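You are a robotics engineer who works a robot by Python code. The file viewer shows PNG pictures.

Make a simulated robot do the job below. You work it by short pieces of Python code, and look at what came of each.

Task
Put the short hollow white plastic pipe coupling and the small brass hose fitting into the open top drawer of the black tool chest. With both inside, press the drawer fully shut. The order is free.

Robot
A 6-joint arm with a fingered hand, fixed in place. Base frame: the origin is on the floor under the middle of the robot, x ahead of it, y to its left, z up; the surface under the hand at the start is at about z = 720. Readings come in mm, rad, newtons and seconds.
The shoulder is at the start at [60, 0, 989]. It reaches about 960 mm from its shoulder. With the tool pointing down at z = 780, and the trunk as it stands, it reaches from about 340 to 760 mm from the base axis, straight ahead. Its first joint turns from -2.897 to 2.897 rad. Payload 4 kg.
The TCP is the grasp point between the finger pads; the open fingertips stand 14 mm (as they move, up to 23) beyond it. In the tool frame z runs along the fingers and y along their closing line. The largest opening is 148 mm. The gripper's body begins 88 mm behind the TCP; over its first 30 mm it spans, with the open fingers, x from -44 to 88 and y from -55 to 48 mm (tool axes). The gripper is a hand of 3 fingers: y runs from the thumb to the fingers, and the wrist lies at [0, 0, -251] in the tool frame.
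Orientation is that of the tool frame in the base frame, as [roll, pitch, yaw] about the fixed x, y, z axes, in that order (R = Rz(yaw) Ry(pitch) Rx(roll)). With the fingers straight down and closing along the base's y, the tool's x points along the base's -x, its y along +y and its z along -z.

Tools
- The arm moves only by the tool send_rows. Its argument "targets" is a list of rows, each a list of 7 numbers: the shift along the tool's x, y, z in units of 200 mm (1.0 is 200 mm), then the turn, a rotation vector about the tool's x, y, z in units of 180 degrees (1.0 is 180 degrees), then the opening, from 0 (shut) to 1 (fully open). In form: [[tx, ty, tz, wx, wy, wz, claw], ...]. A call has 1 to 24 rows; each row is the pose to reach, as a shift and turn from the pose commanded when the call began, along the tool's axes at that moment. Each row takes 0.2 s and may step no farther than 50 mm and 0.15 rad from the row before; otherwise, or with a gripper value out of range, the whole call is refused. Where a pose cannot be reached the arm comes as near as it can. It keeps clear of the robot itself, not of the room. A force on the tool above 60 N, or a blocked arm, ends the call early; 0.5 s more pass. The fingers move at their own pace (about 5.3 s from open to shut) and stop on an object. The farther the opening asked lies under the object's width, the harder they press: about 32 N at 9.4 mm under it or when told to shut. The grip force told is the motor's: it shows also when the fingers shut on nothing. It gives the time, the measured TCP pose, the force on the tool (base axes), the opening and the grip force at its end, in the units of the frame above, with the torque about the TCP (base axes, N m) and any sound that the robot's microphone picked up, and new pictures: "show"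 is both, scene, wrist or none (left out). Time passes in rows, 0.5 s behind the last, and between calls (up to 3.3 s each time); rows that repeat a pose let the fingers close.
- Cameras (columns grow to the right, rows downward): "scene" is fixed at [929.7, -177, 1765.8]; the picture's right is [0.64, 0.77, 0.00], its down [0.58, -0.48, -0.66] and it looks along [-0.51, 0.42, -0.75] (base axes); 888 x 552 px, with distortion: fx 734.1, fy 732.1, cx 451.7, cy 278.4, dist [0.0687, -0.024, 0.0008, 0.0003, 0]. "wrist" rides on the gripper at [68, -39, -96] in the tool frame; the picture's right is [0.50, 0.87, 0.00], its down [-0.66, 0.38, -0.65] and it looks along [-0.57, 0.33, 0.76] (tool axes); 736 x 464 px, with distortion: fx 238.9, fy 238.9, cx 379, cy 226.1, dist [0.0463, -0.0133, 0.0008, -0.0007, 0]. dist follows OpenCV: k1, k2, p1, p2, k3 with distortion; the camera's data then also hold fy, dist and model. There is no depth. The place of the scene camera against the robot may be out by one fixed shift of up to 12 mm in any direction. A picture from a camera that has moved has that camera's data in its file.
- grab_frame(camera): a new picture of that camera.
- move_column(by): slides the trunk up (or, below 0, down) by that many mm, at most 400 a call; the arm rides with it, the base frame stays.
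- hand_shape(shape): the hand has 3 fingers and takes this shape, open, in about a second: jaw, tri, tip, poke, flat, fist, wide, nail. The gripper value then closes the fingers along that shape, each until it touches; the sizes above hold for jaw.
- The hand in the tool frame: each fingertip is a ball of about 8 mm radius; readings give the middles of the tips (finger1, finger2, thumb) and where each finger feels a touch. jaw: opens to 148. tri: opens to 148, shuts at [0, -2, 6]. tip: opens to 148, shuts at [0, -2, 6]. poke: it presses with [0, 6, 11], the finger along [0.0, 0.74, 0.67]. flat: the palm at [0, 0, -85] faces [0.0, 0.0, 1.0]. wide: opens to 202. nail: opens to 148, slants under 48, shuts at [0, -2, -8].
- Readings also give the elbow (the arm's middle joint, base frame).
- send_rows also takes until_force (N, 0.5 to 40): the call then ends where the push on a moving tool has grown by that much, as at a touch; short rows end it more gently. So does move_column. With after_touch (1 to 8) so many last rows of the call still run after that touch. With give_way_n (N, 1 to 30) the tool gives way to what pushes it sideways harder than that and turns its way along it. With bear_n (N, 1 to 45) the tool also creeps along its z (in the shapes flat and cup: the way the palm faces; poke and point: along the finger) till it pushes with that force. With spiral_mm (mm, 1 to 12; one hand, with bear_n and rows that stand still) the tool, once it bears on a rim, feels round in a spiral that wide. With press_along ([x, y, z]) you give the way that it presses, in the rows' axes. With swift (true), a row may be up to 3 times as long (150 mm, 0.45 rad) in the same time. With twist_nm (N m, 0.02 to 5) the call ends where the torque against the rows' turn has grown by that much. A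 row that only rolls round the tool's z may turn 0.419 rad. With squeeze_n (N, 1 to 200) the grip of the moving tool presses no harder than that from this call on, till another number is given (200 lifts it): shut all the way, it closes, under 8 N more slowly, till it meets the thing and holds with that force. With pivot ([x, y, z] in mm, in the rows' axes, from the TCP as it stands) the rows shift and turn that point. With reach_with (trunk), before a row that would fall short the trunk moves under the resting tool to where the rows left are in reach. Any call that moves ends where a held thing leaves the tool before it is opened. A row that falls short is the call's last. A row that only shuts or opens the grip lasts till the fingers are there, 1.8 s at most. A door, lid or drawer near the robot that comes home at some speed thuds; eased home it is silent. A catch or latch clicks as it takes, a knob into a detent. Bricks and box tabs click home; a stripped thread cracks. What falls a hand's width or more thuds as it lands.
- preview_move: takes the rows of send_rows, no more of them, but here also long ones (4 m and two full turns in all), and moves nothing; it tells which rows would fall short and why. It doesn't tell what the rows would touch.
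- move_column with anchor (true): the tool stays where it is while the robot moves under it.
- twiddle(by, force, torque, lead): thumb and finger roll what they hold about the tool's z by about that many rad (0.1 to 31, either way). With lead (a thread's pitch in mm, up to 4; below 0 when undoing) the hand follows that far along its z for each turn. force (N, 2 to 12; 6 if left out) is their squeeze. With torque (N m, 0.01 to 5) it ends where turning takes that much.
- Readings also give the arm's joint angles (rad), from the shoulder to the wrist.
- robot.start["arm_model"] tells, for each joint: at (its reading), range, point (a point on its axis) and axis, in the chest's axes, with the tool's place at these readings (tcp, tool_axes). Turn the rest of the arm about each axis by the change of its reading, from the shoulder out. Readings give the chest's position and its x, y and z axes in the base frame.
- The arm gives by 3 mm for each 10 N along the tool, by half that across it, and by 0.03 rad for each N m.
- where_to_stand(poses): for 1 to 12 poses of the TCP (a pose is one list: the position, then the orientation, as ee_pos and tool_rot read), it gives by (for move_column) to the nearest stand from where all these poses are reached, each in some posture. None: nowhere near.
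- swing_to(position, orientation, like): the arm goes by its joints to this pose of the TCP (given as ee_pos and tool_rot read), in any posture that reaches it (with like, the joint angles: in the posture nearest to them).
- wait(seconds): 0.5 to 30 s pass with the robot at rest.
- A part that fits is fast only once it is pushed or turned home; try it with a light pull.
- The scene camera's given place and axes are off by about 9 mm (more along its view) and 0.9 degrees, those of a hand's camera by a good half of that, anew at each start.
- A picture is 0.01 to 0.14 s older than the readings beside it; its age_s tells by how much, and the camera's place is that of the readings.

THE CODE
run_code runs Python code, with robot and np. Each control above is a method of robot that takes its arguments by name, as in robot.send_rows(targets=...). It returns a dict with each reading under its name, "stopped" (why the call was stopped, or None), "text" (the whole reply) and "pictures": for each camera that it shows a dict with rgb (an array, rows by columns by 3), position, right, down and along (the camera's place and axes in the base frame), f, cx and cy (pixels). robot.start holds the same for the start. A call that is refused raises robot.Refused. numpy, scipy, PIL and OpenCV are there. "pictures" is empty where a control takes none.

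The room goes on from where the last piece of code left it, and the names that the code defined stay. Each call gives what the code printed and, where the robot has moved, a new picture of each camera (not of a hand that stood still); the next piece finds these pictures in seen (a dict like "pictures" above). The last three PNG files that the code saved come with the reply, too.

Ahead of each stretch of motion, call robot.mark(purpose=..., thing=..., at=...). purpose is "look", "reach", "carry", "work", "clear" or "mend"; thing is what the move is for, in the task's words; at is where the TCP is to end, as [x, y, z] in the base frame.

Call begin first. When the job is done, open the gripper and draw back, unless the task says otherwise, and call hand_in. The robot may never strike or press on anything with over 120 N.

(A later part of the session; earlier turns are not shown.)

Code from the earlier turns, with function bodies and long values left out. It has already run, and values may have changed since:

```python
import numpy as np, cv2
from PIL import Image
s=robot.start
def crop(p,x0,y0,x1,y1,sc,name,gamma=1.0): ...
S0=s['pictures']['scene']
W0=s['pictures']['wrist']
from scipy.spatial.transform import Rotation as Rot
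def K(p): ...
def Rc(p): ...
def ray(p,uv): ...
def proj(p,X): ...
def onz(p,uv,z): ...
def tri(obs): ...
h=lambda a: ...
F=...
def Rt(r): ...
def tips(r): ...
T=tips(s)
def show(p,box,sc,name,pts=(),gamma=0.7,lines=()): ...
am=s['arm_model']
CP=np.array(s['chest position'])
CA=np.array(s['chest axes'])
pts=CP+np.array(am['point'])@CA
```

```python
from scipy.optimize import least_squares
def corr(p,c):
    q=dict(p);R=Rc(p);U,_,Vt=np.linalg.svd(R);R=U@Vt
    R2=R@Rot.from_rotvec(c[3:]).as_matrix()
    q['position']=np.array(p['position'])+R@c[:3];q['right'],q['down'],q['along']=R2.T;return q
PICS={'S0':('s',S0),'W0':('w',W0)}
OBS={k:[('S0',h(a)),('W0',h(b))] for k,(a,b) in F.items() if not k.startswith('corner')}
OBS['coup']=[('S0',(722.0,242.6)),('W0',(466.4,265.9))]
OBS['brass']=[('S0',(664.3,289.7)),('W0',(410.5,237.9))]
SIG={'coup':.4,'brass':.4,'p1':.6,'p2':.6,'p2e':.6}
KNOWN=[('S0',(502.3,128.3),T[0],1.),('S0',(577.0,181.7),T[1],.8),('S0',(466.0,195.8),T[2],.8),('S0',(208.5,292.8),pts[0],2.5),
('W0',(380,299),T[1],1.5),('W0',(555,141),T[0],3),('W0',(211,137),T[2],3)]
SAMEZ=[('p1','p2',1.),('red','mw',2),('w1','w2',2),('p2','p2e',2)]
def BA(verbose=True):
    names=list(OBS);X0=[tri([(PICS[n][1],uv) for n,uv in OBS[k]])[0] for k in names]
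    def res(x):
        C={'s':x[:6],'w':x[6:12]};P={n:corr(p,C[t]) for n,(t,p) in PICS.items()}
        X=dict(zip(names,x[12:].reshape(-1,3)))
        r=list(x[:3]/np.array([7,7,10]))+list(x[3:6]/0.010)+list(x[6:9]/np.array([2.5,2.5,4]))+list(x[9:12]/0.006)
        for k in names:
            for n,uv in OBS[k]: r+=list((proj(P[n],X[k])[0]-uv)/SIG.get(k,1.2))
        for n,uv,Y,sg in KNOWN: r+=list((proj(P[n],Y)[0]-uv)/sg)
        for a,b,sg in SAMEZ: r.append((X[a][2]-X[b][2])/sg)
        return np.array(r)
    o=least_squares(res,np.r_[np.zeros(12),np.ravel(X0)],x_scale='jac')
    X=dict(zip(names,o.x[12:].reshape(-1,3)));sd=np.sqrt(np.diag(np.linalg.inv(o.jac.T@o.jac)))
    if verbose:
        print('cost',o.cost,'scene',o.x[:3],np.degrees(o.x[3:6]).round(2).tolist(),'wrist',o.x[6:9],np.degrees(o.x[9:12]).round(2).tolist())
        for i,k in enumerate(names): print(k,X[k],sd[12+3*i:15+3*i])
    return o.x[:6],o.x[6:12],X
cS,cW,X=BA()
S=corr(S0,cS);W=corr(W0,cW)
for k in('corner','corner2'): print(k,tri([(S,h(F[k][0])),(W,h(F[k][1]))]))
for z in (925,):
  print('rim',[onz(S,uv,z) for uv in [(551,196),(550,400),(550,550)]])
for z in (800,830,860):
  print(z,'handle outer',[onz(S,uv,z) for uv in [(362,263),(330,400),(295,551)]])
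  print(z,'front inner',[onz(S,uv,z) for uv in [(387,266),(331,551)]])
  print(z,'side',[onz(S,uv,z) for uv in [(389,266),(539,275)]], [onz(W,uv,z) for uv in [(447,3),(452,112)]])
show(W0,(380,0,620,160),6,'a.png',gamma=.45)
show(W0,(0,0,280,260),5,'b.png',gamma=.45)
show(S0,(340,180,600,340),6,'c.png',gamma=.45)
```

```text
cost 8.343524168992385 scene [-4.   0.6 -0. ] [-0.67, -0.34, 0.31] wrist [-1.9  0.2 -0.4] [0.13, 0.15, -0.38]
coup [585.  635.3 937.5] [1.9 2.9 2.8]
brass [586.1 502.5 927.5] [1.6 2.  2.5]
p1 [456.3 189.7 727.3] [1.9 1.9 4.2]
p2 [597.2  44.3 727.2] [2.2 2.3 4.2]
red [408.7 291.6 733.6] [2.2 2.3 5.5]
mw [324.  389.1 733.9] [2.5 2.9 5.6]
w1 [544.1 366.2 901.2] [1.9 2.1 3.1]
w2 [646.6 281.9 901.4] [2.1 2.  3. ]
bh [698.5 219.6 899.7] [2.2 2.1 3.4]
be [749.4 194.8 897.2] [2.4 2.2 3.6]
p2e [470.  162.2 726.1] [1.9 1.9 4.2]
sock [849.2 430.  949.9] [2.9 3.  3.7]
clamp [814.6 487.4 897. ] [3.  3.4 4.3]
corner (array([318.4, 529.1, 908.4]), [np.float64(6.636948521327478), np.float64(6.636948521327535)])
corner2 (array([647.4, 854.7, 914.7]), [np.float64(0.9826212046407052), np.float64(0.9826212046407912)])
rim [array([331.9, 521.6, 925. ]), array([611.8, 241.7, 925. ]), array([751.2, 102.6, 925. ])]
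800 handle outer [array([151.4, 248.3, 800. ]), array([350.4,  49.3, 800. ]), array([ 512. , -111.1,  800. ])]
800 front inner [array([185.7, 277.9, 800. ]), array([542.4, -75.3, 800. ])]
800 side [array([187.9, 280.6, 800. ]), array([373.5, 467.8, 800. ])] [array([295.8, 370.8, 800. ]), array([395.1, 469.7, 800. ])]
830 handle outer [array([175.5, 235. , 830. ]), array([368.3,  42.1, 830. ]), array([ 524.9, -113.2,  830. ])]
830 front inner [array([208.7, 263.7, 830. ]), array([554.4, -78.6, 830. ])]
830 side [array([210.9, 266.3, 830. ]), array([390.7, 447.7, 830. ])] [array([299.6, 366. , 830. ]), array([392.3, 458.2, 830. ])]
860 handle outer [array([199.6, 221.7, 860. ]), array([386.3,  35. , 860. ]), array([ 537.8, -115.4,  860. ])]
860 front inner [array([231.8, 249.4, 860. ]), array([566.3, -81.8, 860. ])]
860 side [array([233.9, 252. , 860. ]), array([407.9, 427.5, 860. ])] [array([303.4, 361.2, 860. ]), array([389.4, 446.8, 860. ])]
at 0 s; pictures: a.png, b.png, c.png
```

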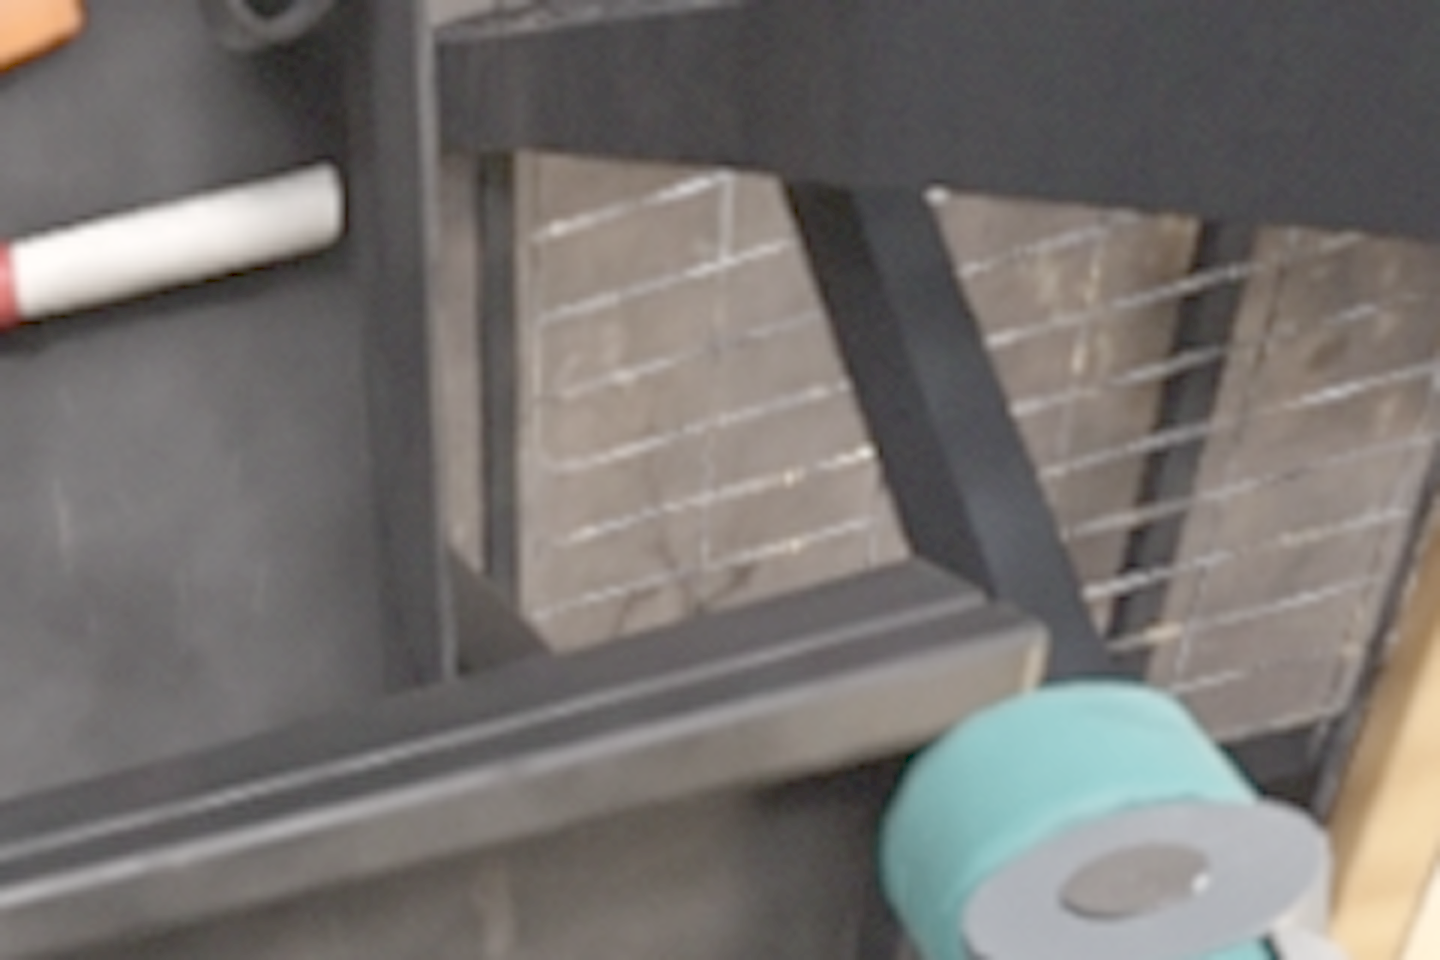

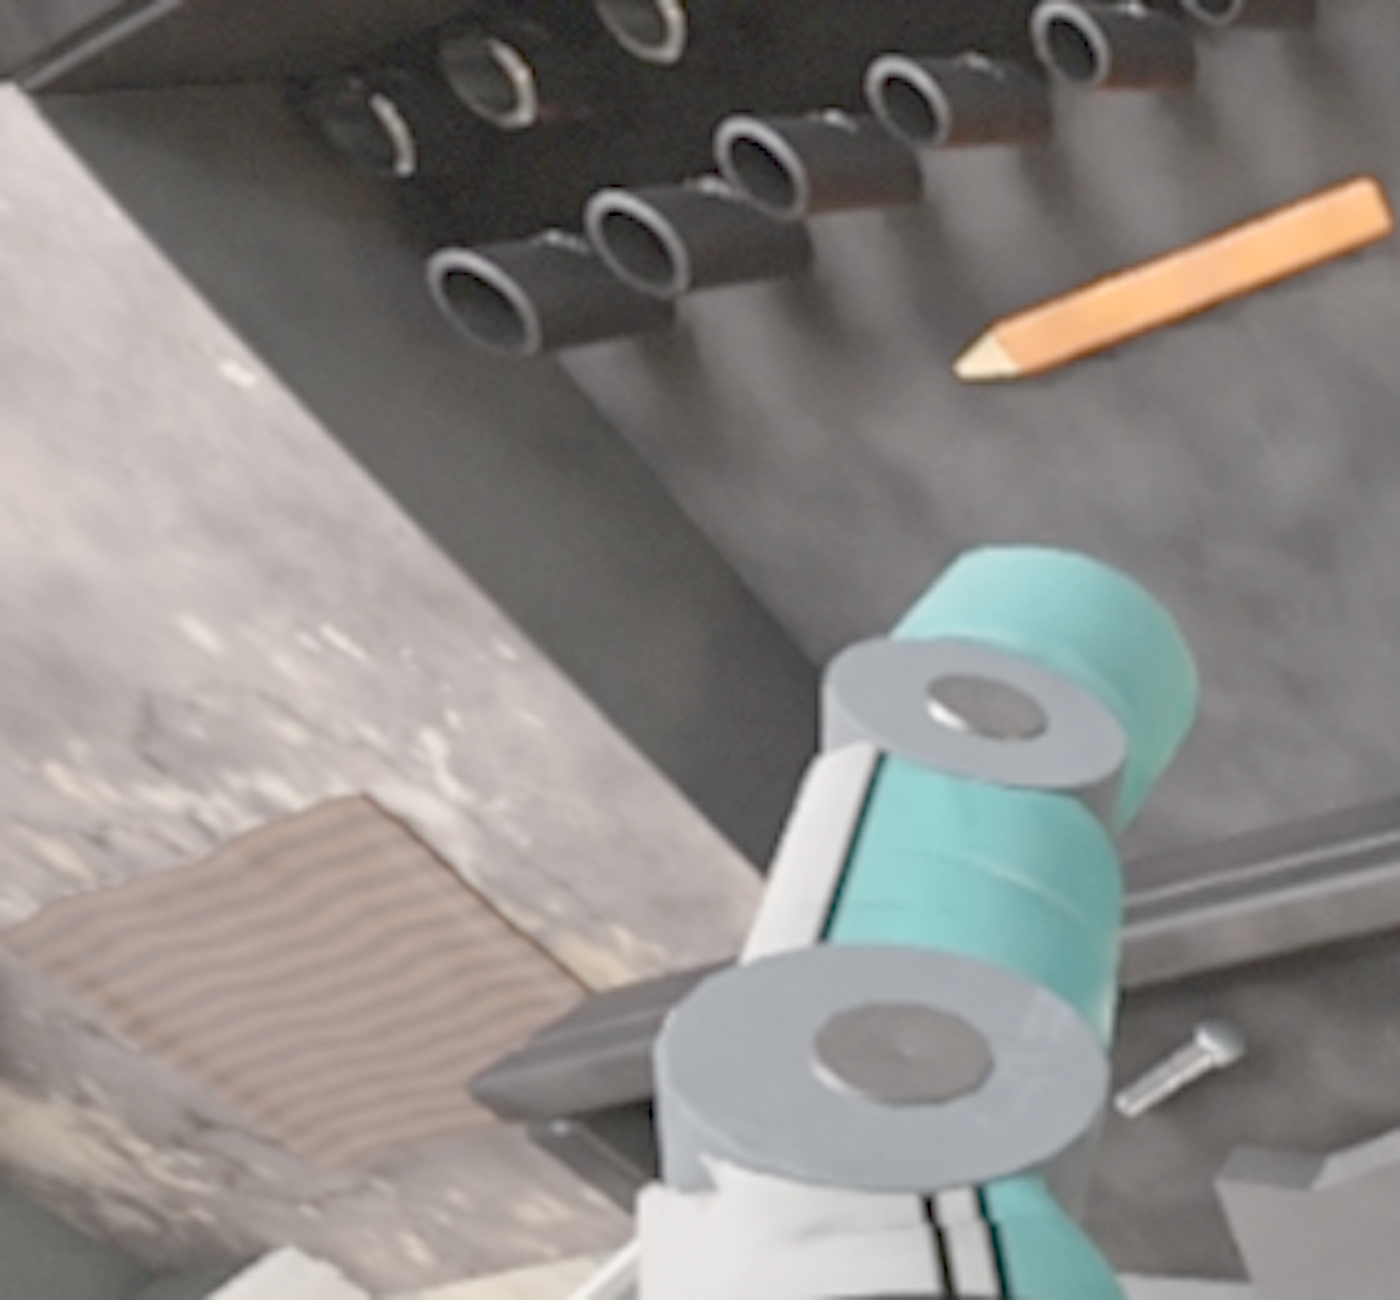

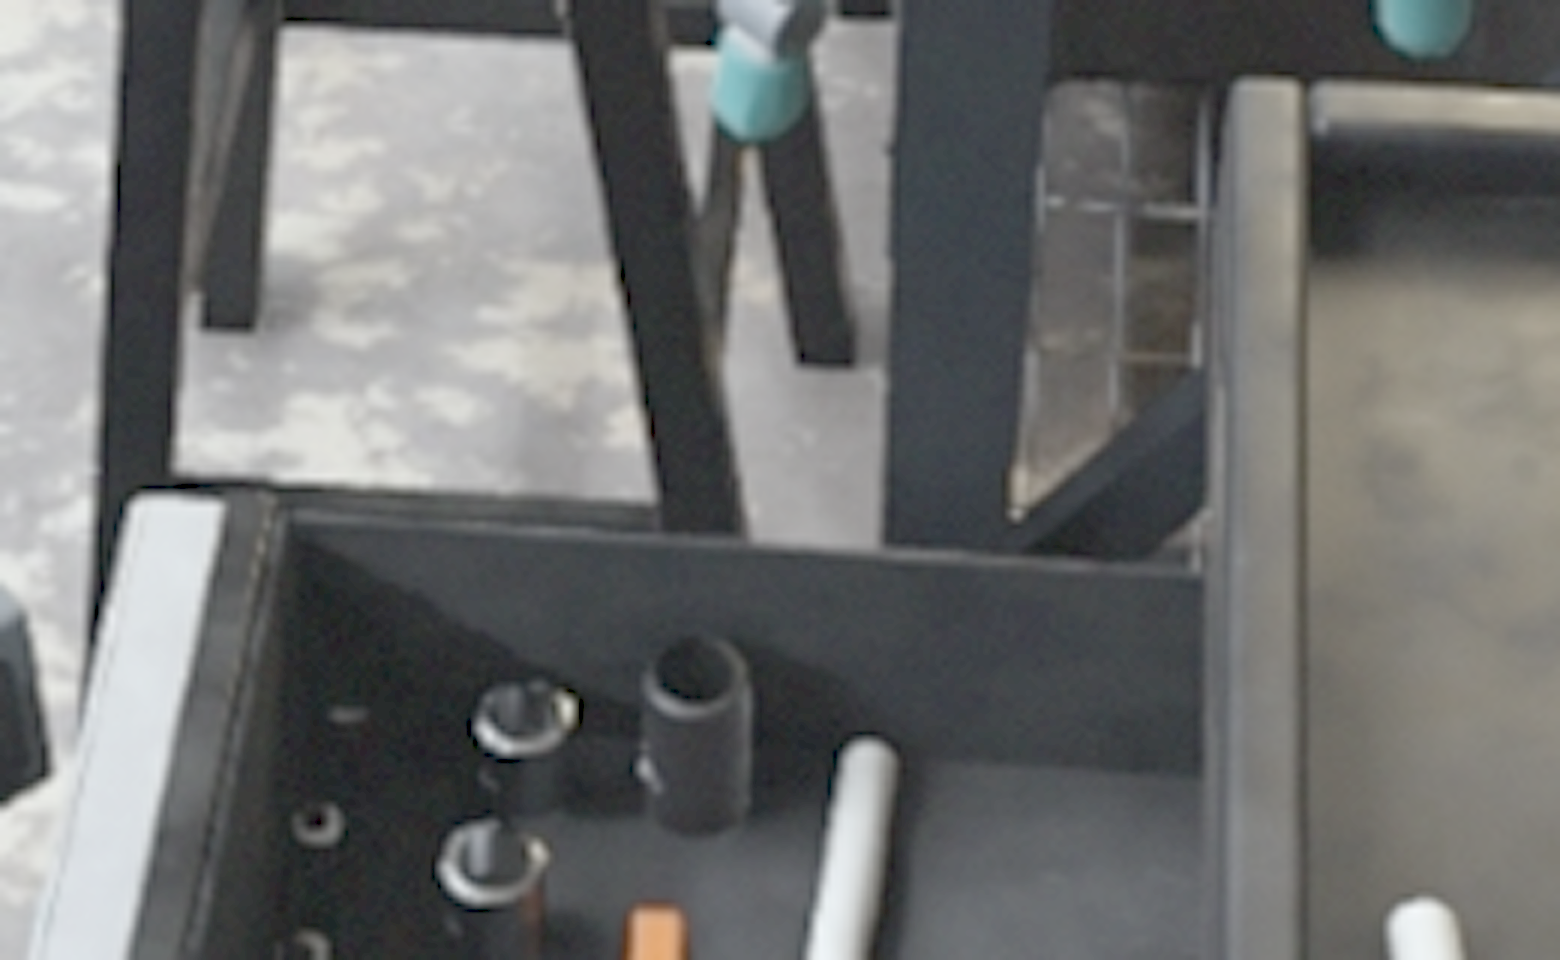

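```python
U=np.array([1,1,0])/2**.5;V=np.array([-1,1,0])/2**.5;Z=np.array([0,0,1.])
uvz=lambda X:np.array([X@U,X@V,X[2]]); xyz=lambda u,v,z:u*U+v*V+z*Z
for k in X: print(k,uvz(X[k]))
t=tri([(S,(529,407)),(W,(295,143))]);print('small',uvz(t[0]),t[1])
print('right side',[uvz(onz(W,q,811)) for q in [(5,18),(152,174)]],[uvz(onz(W,q,722)) for q in [(112,71),(162,131)]])
print('left floor',[uvz(onz(S,q,722)) for q in [(492,307),(538,309)]],[uvz(onz(W,q,722)) for q in [(441,60),(444,114)]])
print('pedestal',[(onz(S,q,823),uvz(onz(S,q,823))) for q in [(343,280),(184,376),(107,268)]])
for a,b in [((390,516),(157,32)),((394.5,477),(184,20)),((400,443),(216,9)),((390,516),(128,47)),((394.5,477),(157,32))]:
    t=tri([(S,a),(W,b)]);print('socket',uvz(t[0]),t[1])
for z in (912,):
    print('rim outer',[uvz(onz(W,q,z)) for q in [(552,104),(381,151)]],[uvz(onz(S,q,z)) for q in [(546,194),(546,400),(557,400)]])
def onplane(p,q,n,d):
    o,r=ray(p,q);return o+r*(d-o@n)/(r@n)
print('front',[uvz(onplane(W,q,U,593)) for q in [(532,93),(544,99),(381,134),(381,141)]])
def circ(c,r,ax=Z,n=40):
    a=np.cross(ax,[1,0,0]);a/=np.linalg.norm(a);b=np.cross(ax,a);t=np.linspace(0,2*np.pi,n)
    return np.array(c)+r*(np.outer(np.cos(t),a)+np.outer(np.sin(t),b))
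c=X['coup'];b=X['brass']
M=[circ(c,15.5),circ(c-45*Z,15.5),circ(b,13),circ(b-18*Z,15.5),circ(b-35*Z,15.5)]
show(S0,(630,220,750,320),10,'a.png',lines=[proj(S,m) for m in M])
show(W0,(380,200,500,290),10,'b.png',lines=[proj(W,m) for m in M])
R0=np.diag([-1.,1,-1])
def ori(az,tilt,roll=0):
    # finger2 on the far side, tool leaning toward azimuth az
    a=np.radians(az)
    return Rot.from_rotvec(np.radians(tilt)*np.array([np.sin(a),-np.cos(a),0])).as_matrix()@Rot.from_euler('z',az-30+roll,degrees=True).as_matrix()@R0
CMD={'p':np.array(s['ee_pos']),'R':Rt(s),'g':1.0}
def row(p,R,g): return list(CMD['R'].T@(np.array(p)-CMD['p'])/200)+list(Rot.from_matrix(CMD['R'].T@R).as_rotvec()/np.pi)+[float(g)]
for P,az,tl in [([586,502,915],44,(8,11,14)),([586,637,928],50,(30,33,36))]:
    for t in tl: print(P,t,robot.preview_move(targets=[row(P,ori(az,t),.5)])['text'])
```

```text
coup [862.9  35.6 937.5]
brass [769.7 -59.1 927.5]
p1 [ 456.8 -188.5  727.3]
p2 [ 453.6 -391.   727.2]
red [495.2 -82.8 733.6]
mw [504.2  46.1 733.9]
w1 [ 643.7 -125.8  901.2]
w2 [ 656.5 -257.9  901.4]
bh [ 649.2 -338.6  899.7]
be [ 667.7 -392.2  897.2]
p2e [ 447.  -217.7  726.1]
sock [ 904.5 -296.5  949.9]
clamp [ 920.6 -231.3  897. ]
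small [ 581.5 -221.3  836.8] [np.float64(0.14494116581796748), np.float64(0.14494116581786137)]
right side [array([ 331. , -533.9,  811. ]), array([ 578.7, -534.9,  811. ])] [array([ 415.2, -529.2,  722. ]), array([ 525.3, -530.7,  722. ])]
left floor [array([516.6,  50.8, 722. ]), array([599.6,  53.3, 722. ])] [array([544.9,  53.9, 722. ]), array([637.4,  52.5, 722. ])]
pedestal [(array([181. , 191.1, 823. ]), array([263.1,   7.1, 823. ])), (array([ 186.1, -100.7,  823. ]), array([  60.4, -202.8,  823. ])), (array([-99.8, -99.6, 823. ]), array([-141. ,    0.2,  823. ]))]
socket [ 396.  -371.5  769.4] [np.float64(0.03873398797706013), np.float64(0.03873398797727901)]
socket [ 395.  -317.1  776.5] [np.float64(0.16957466905634097), np.float64(0.16957466905645857)]
socket [ 395.8 -263.4  777.2] [np.float64(0.49238843475026417), np.float64(0.4923884347503964)]
socket [ 404.2 -391.4  817.5] [np.float64(1.7984580475987044), np.float64(1.798458047598691)]
socket [ 401.6 -337.1  818.9] [np.float64(0.9936474531646476), np.float64(0.9936474531647054)]
rim outer [array([597.3, 151.8, 912. ]), array([600.9, -72.5, 912. ])] [array([596.2, 152.7, 912. ]), array([ 599.4, -254.1,  912. ]), array([ 614. , -252.8,  912. ])]
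front [array([593. , 147.6, 867.3]), array([593. , 147.4, 900.2]), array([593. , -70.3, 867. ]), array([593. , -70.4, 895.4])]
[586, 502, 915] 8 would fall short: row 1 (row 1: the arm is stretched; short by 8.0 mm and 0.0 rad; the last pose is in reach with the trunk moved by 50.0 mm; with reach_with the robot looks for a place from which the rows are in reach)
fingertips at the last pose, as now bent (base frame): [[508.0, 524.0, 904.0], [645.0, 558.0, 921.0], [606.0, 422.0, 904.0]]
[586, 502, 915] 11 every row is in reach
fingertips at the last pose, as now bent (base frame): [[508.0, 525.0, 902.0], [644.0, 558.0, 925.0], [607.0, 423.0, 902.0]]
[586, 502, 915] 14 every row is in reach
fingertips at the last pose, as now bent (base frame): [[509.0, 525.0, 900.0], [644.0, 557.0, 930.0], [607.0, 423.0, 900.0]]
[586, 637, 928] 30 would fall short: row 1 (row 1: the arm is stretched; short by 21.0 mm and 0.035 rad; the last pose is in reach with the trunk moved by 50.0 mm; with reach_with the robot looks for a place from which the rows are in reach)
fingertips at the last pose, as now bent (base frame): [[510.0, 657.0, 903.0], [633.0, 693.0, 964.0], [619.0, 565.0, 903.0]]
[586, 637, 928] 33 every row is in reach
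fingertips at the last pose, as now bent (base frame): [[511.0, 658.0, 901.0], [632.0, 691.0, 968.0], [620.0, 566.0, 901.0]]
[586, 637, 928] 36 every row is in reach
fingertips at the last pose, as now bent (base frame): [[512.0, 659.0, 900.0], [631.0, 689.0, 972.0], [621.0, 568.0, 900.0]]
at 0 s; pictures: scene, wrist, a.png, b.png
```

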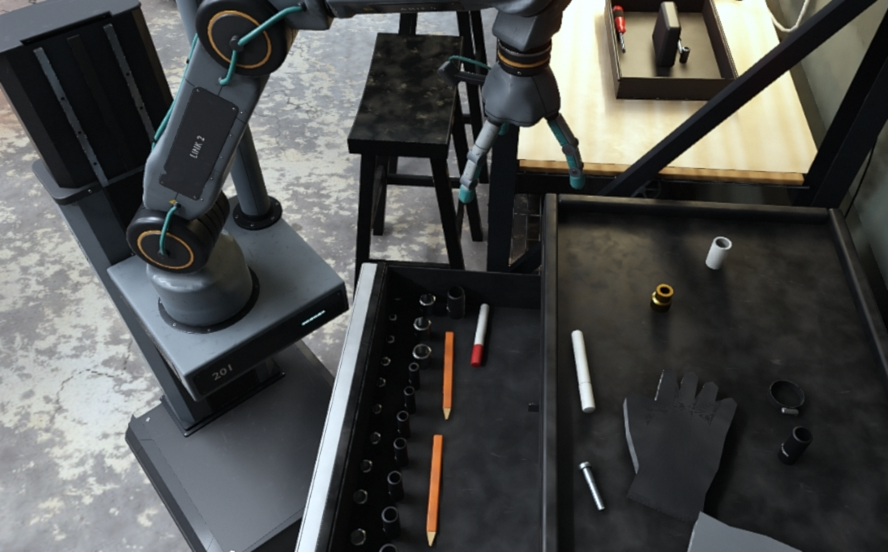

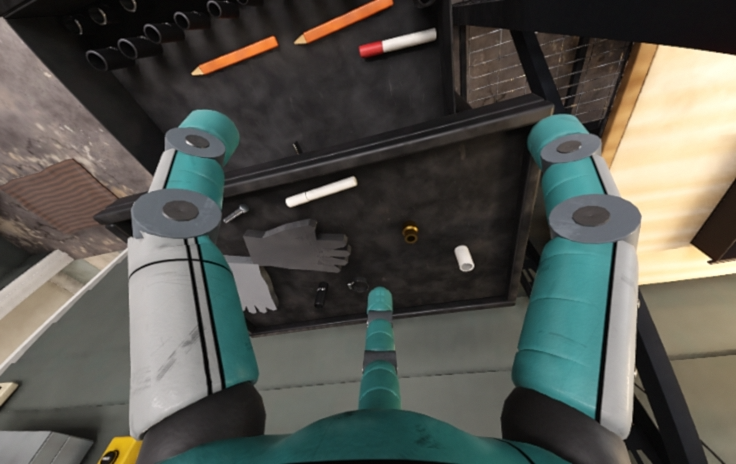

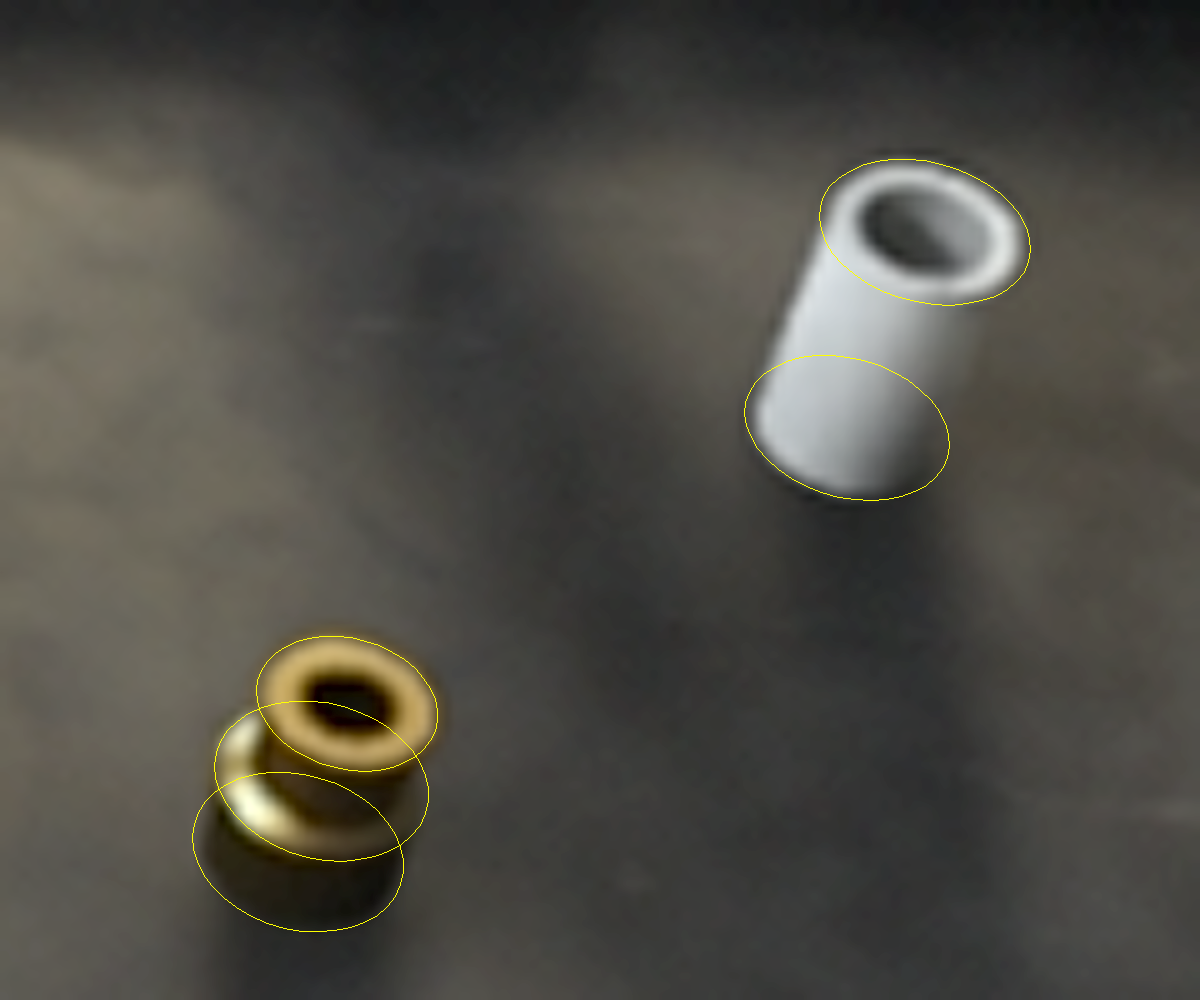

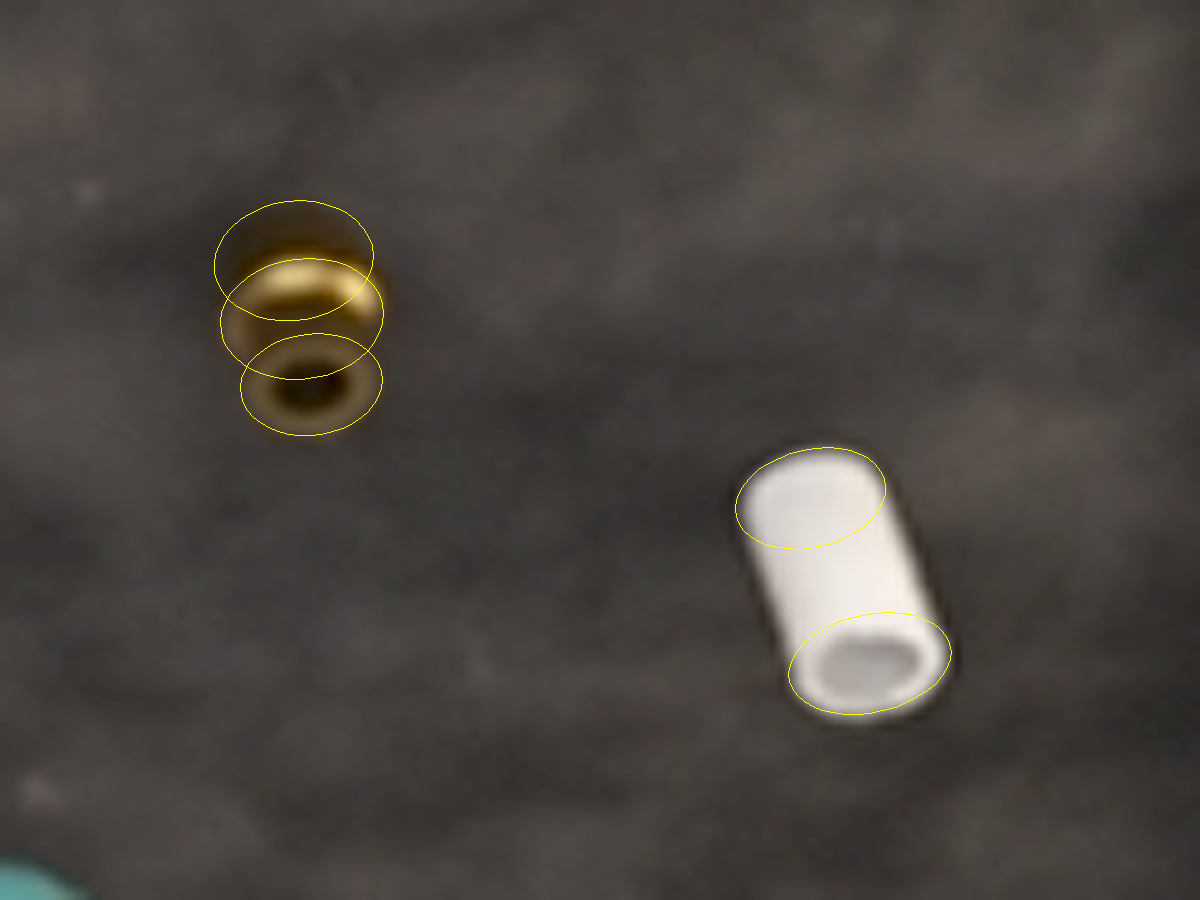

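```python
from scipy.spatial.transform import Slerp
from math import comb
def bez(P,t):
    P=np.array(P,float);n=len(P)-1
    return sum(comb(n,i)*np.outer((1-t)**(n-i)*t**i,P[i]) for i in range(n+1))
def ease(n,a=0.3):
    t=np.linspace(0,1,1001);v=np.minimum(1,np.minimum(t,1-t)/a);v=v*v*(3-2*v)+0.05;c=np.cumsum(v);c=(c-c[0])/(c[-1]-c[0])
    return np.interp(np.arange(1,n+1)/n,t,c)
def plan(ctrl,R,g,n,rs=(0,1),gs=(0,1)):
    t=np.linspace(0,1,600);C=bez([CMD['p']]+list(ctrl),t);L=np.r_[0,np.cumsum(np.linalg.norm(np.diff(C,axis=0),axis=1))]+t*1e-6
    e=ease(n);P=np.array([np.interp(e*L[-1],L,C[:,i]) for i in range(3)]).T
    sl=Slerp([0,1],Rot.from_matrix([CMD['R'],R]));tt=np.arange(1,n+1)/n
    q=np.clip((tt-rs[0])/(rs[1]-rs[0]),0,1);q=np.interp(q,np.arange(101)/100,np.r_[0,ease(100,.25)])
    Rs=sl(np.clip(q,0,1)).as_matrix();G=CMD['g']+(g-CMD['g'])*np.clip((tt-gs[0])/(gs[1]-gs[0]),0,1)
    return list(zip(P,Rs,G))
LOG=[]
def go(path,**kw):
    r=robot.send_rows(targets=[row(*q) for q in path],**kw);LOG.append(r)
    if r['stopped']: CMD.update(p=np.array(r['ee_pos']),R=Rt(r),g=path[-1][2])
    else: CMD.update(p=np.array(path[-1][0]),R=path[-1][1],g=path[-1][2])
    print(r['text']);print('cmd',CMD['p']);return r
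def pv(path): print(robot.preview_move(targets=[row(*q) for q in path])['text'])
Rb=ori(44,14)
Gb=np.array([586.1,502.5,892.5+15])-6*Rb[:,2]
pre=Gb-58*Rb[:,2]
path=plan([pre-70*Rb[:,2]-35*U,pre],Rb,0.42,16,rs=(0,.8),gs=(0,.85))
t=robot.preview_move(targets=[row(*q) for q in path])['text'];print(t)
if 'every row' in t:
    robot.mark(purpose='reach',thing='small brass hose fitting',at=Gb.tolist())
    r=go(path)
```

```text
every row is in reach
fingertips at the last pose, as now bent (base frame): [[498.0, 515.0, 954.0], [633.0, 547.0, 984.0], [596.0, 413.0, 954.0]]
clock: 4.5
ee_pos: [573.9, 490.3, 970.5]
tool_rot: [3.018, 0.212, -2.91]
force: [0.3, 0.2, 1.0]
torque: [-0.04, -0.02, -0.02]
finger_gap: 62.2
grip_force: 0.1
shape: jaw
fingertips: [[33.7, 19.1, 5.6], [-34.3, 19.5, 6.4], [0.3, -38.7, 6.2]]
joint angles: [-0.759, 0.918, 0.0, 0.716, -0.431, 1.496, -1.491]
elbow: [303.2, 228.3, 1198.2]
joints allow a turn about the tool's z of: [4.363, -1.396]
trunk travel left (down, up): [-420.0, 170.0]
chest position: [0.2, 1.2, 988.5]
chest axes: [[1.0, 0.0, -0.0005], [0.0, 1.0, -0.0014], [0.0005, 0.0014, 1.0]]
cmd [575.  491.7 969.6]
at 5 s; pictures: scene, wrist
```

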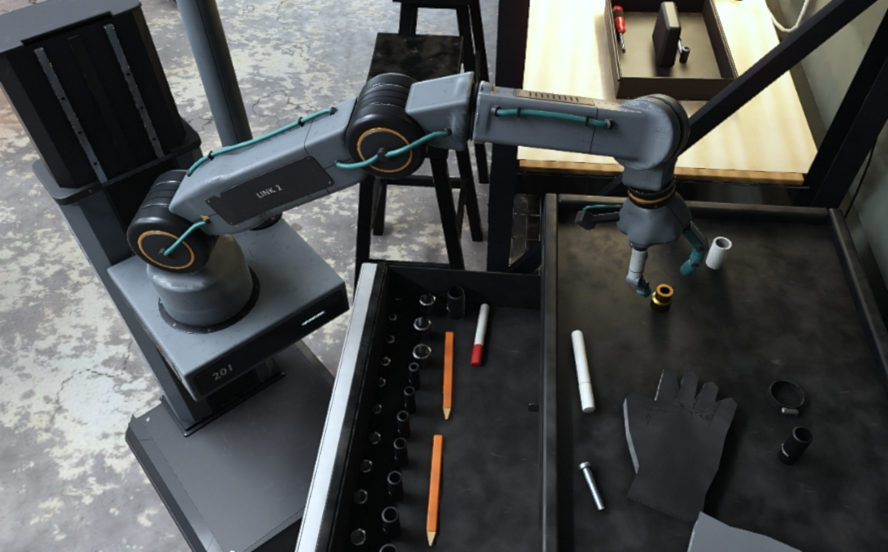

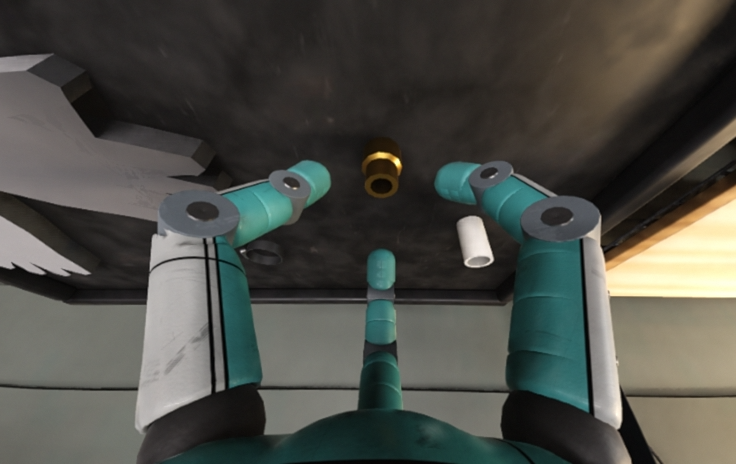

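```python
S1=seen['scene'];W1=seen['wrist'];r1=r;T1=tips(r1);print(T1)
Wc=corr(W1,cW)
show(W1,(280,120,520,300),6,'a.png',proj(Wc,T1),lines=[proj(Wc,m) for m in M])
show(S1,(570,170,750,330),7,'b.png',proj(S,T1))
print(proj(Wc,T1),proj(S,T1))
```

```text
[[538.  502.  960.3]
 [602.7 517.8 973.9]
 [584.5 454.1 959.8]]
[[450.2 181.4]
 [379.8 260.2]
 [313.  179.8]] [[642.9 256.7]
 [687.5 270.5]
 [645.7 291.4]]
at 5 s; pictures: a.png, b.png
```

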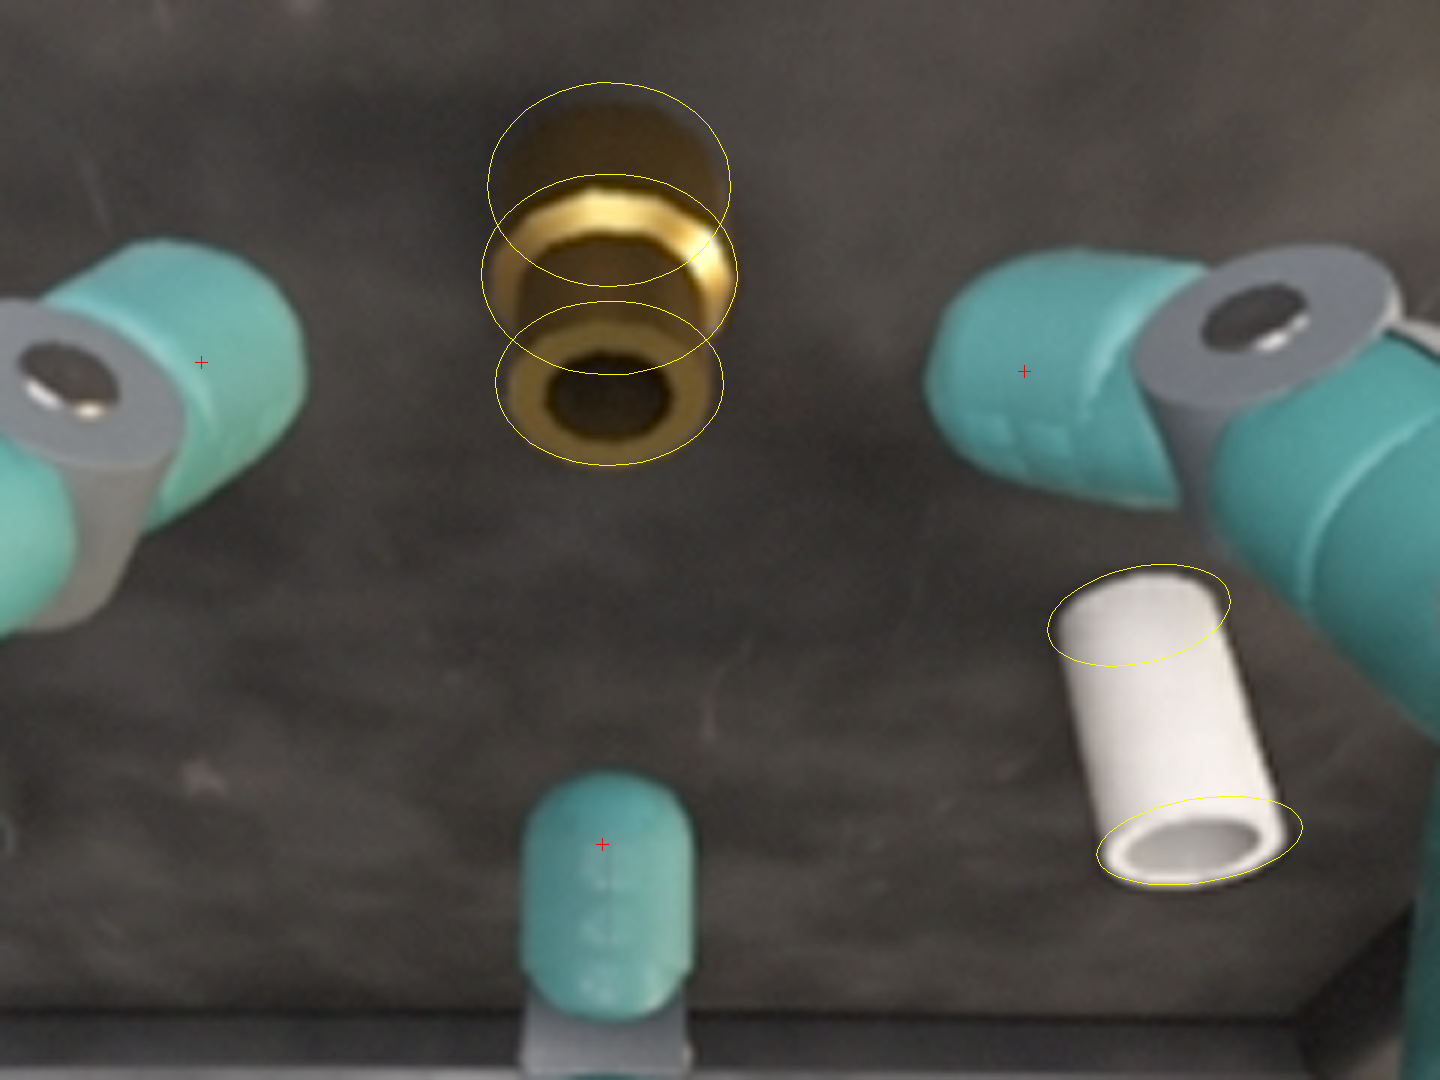

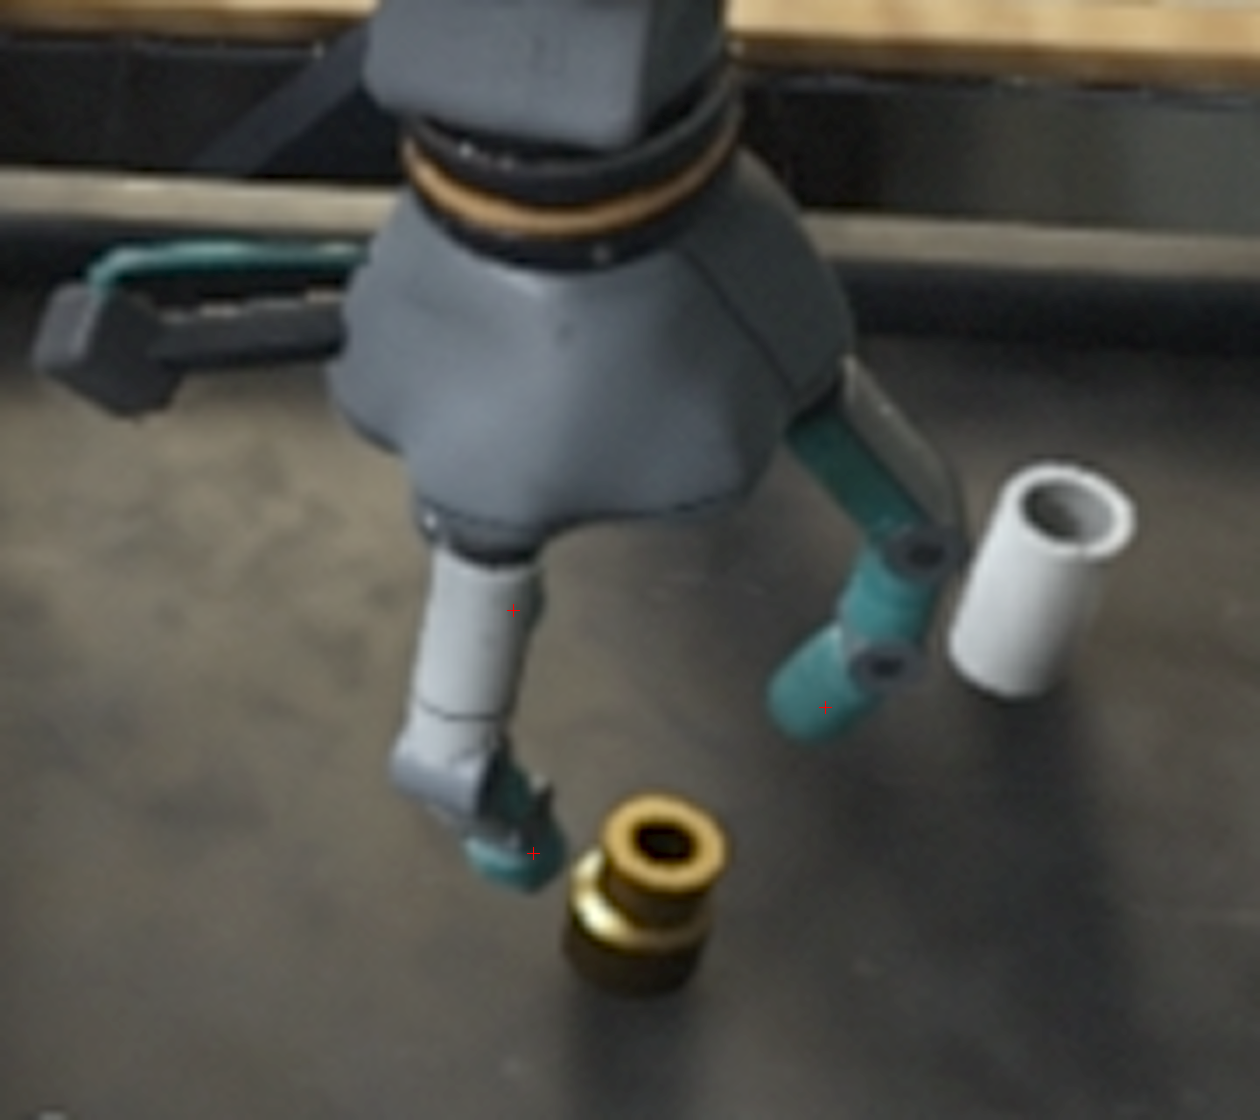

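```python
px=lambda box,sc,q:(box[0]+(q[0]+.5)/sc-.5,box[1]+(q[1]+.5)/sc-.5)
PICS['W1']=('w',W1)
OBS['brass'].append(('W1',px((280,120),6,(609,394))))
OBS['coup'].append(('W1',px((280,120),6,(1191,846))))
KNOWN+=[('S0',px((570,170),7,(811,701)),T1[1],.8),('S0',px((570,170),7,(523,850)),T1[2],1.),
('W1',px((280,120),6,(608,850)),T1[1],1),('W1',px((280,120),6,(1030,375)),T1[0],1.5),('W1',px((280,120),6,(203,366)),T1[2],1.5)]
cS,cW,X=BA();S=corr(S0,cS);W=corr(W0,cW);Wc=corr(W1,cW)
c=X['coup'];b=X['brass']
M=[circ(c,14),circ(c-45*Z,14),circ(b,11.7),circ(b-17*Z,14.5),circ(b-35*Z,14.5)]
show(W1,(280,120,520,300),6,'a.png',proj(Wc,T1),lines=[proj(Wc,m) for m in M],gamma=.55)
```

```text
cost 10.341490126700608 scene [-7.2 -0.5 -4.5] [-0.79, -0.15, 0.3] wrist [-2.3 -0.4 -0.3] [-0.01, 0.19, -0.28]
coup [587.1 637.1 936.8] [0.7 1.5 1. ]
brass [587.8 503.8 926.1] [0.7 0.8 1. ]
p1 [457.2 189.8 723.9] [1.5 1.3 2.9]
p2 [598.6  43.5 723.8] [1.7 1.3 2.9]
red [409.6 292.4 730.2] [1.9 2.  4.3]
mw [324.4 390.5 730.5] [2.  2.5 4.4]
w1 [545.4 366.8 899.6] [1.6 1.8 2.4]
w2 [648.2 282.  899.7] [1.7 1.6 2.3]
bh [700.3 219.4 898. ] [1.7 1.5 2.8]
be [751.4 194.4 895.5] [1.8 1.5 2.8]
p2e [471.  162.2 722.8] [1.5 1.3 3. ]
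sock [852.2 430.7 949. ] [1.7 2.3 2.9]
clamp [817.6 488.6 895.9] [1.8 2.7 3.4]
at 5 s; pictures: a.png
```

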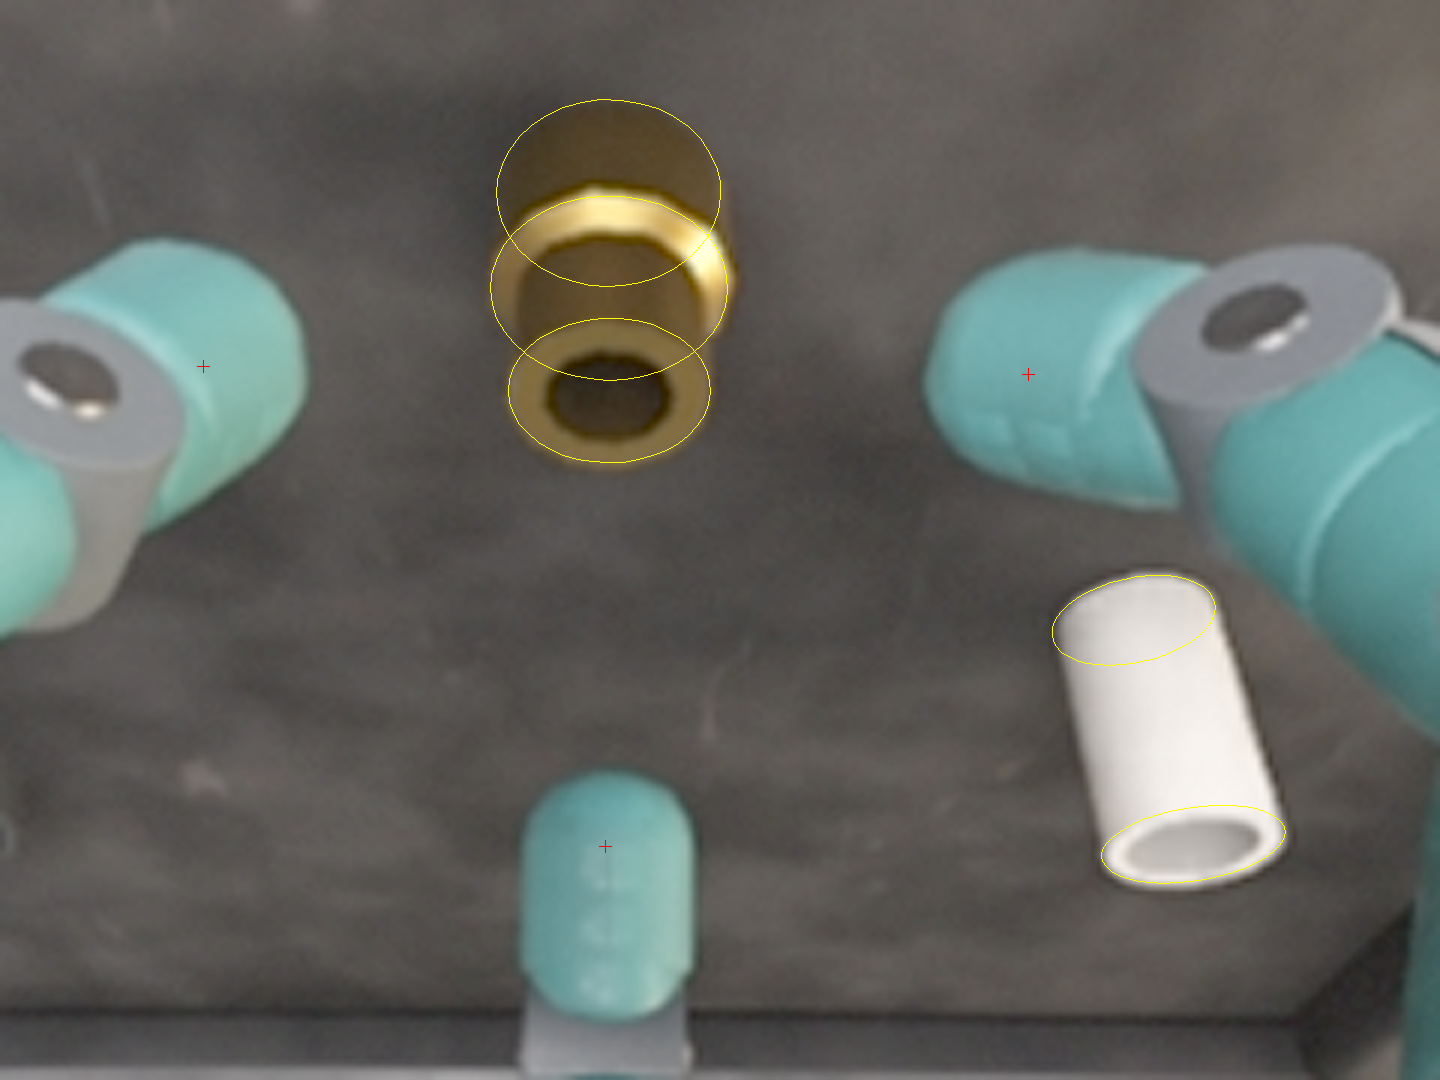

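```python
off=CMD['p']-np.array(r['ee_pos'])
Gb=np.array([587.8,503.8,891.5+14.5])-6*Rb[:,2]
robot.mark(purpose='reach',thing='small brass hose fitting',at=Gb.tolist())
path=plan([Gb+off+25*Z,Gb+off],Rb,0.31,7,gs=(.3,1))
path+=[(path[-1][0],Rb,0.0)]
r=go(path,squeeze_n=14)
```

```text
clock: 7.7
ee_pos: [586.3, 503.5, 910.9]
tool_rot: [3.018, 0.211, -2.909]
force: [-0.3, 0.1, 0.6]
torque: [0.01, 0.05, -0.02]
finger_gap: 22.7
grip_force: 14.6
shape: jaw
fingertips: [[17.5, 9.7, 6.4], [-16.6, 9.9, 5.6], [-0.5, -17.1, 4.8]]
touch: [[13.1, 8.0, 7.2], [-13.2, 8.5, 5.2], [0.9, -12.2, 6.2]]
joint angles: [-0.761, 1.009, 0.0, 0.716, -0.389, 1.384, -1.449]
elbow: [314.4, 242.2, 1164.6]
joints allow a turn about the tool's z of: [4.363, -1.571]
trunk travel left (down, up): [-420.0, 170.0]
chest position: [0.3, 1.2, 988.5]
chest axes: [[1.0, 0.0, -0.0006], [0.0, 1.0, -0.0014], [0.0006, 0.0014, 1.0]]
cmd [587.8 504.2 910.9]
at 8 s; pictures: scene, wrist
```

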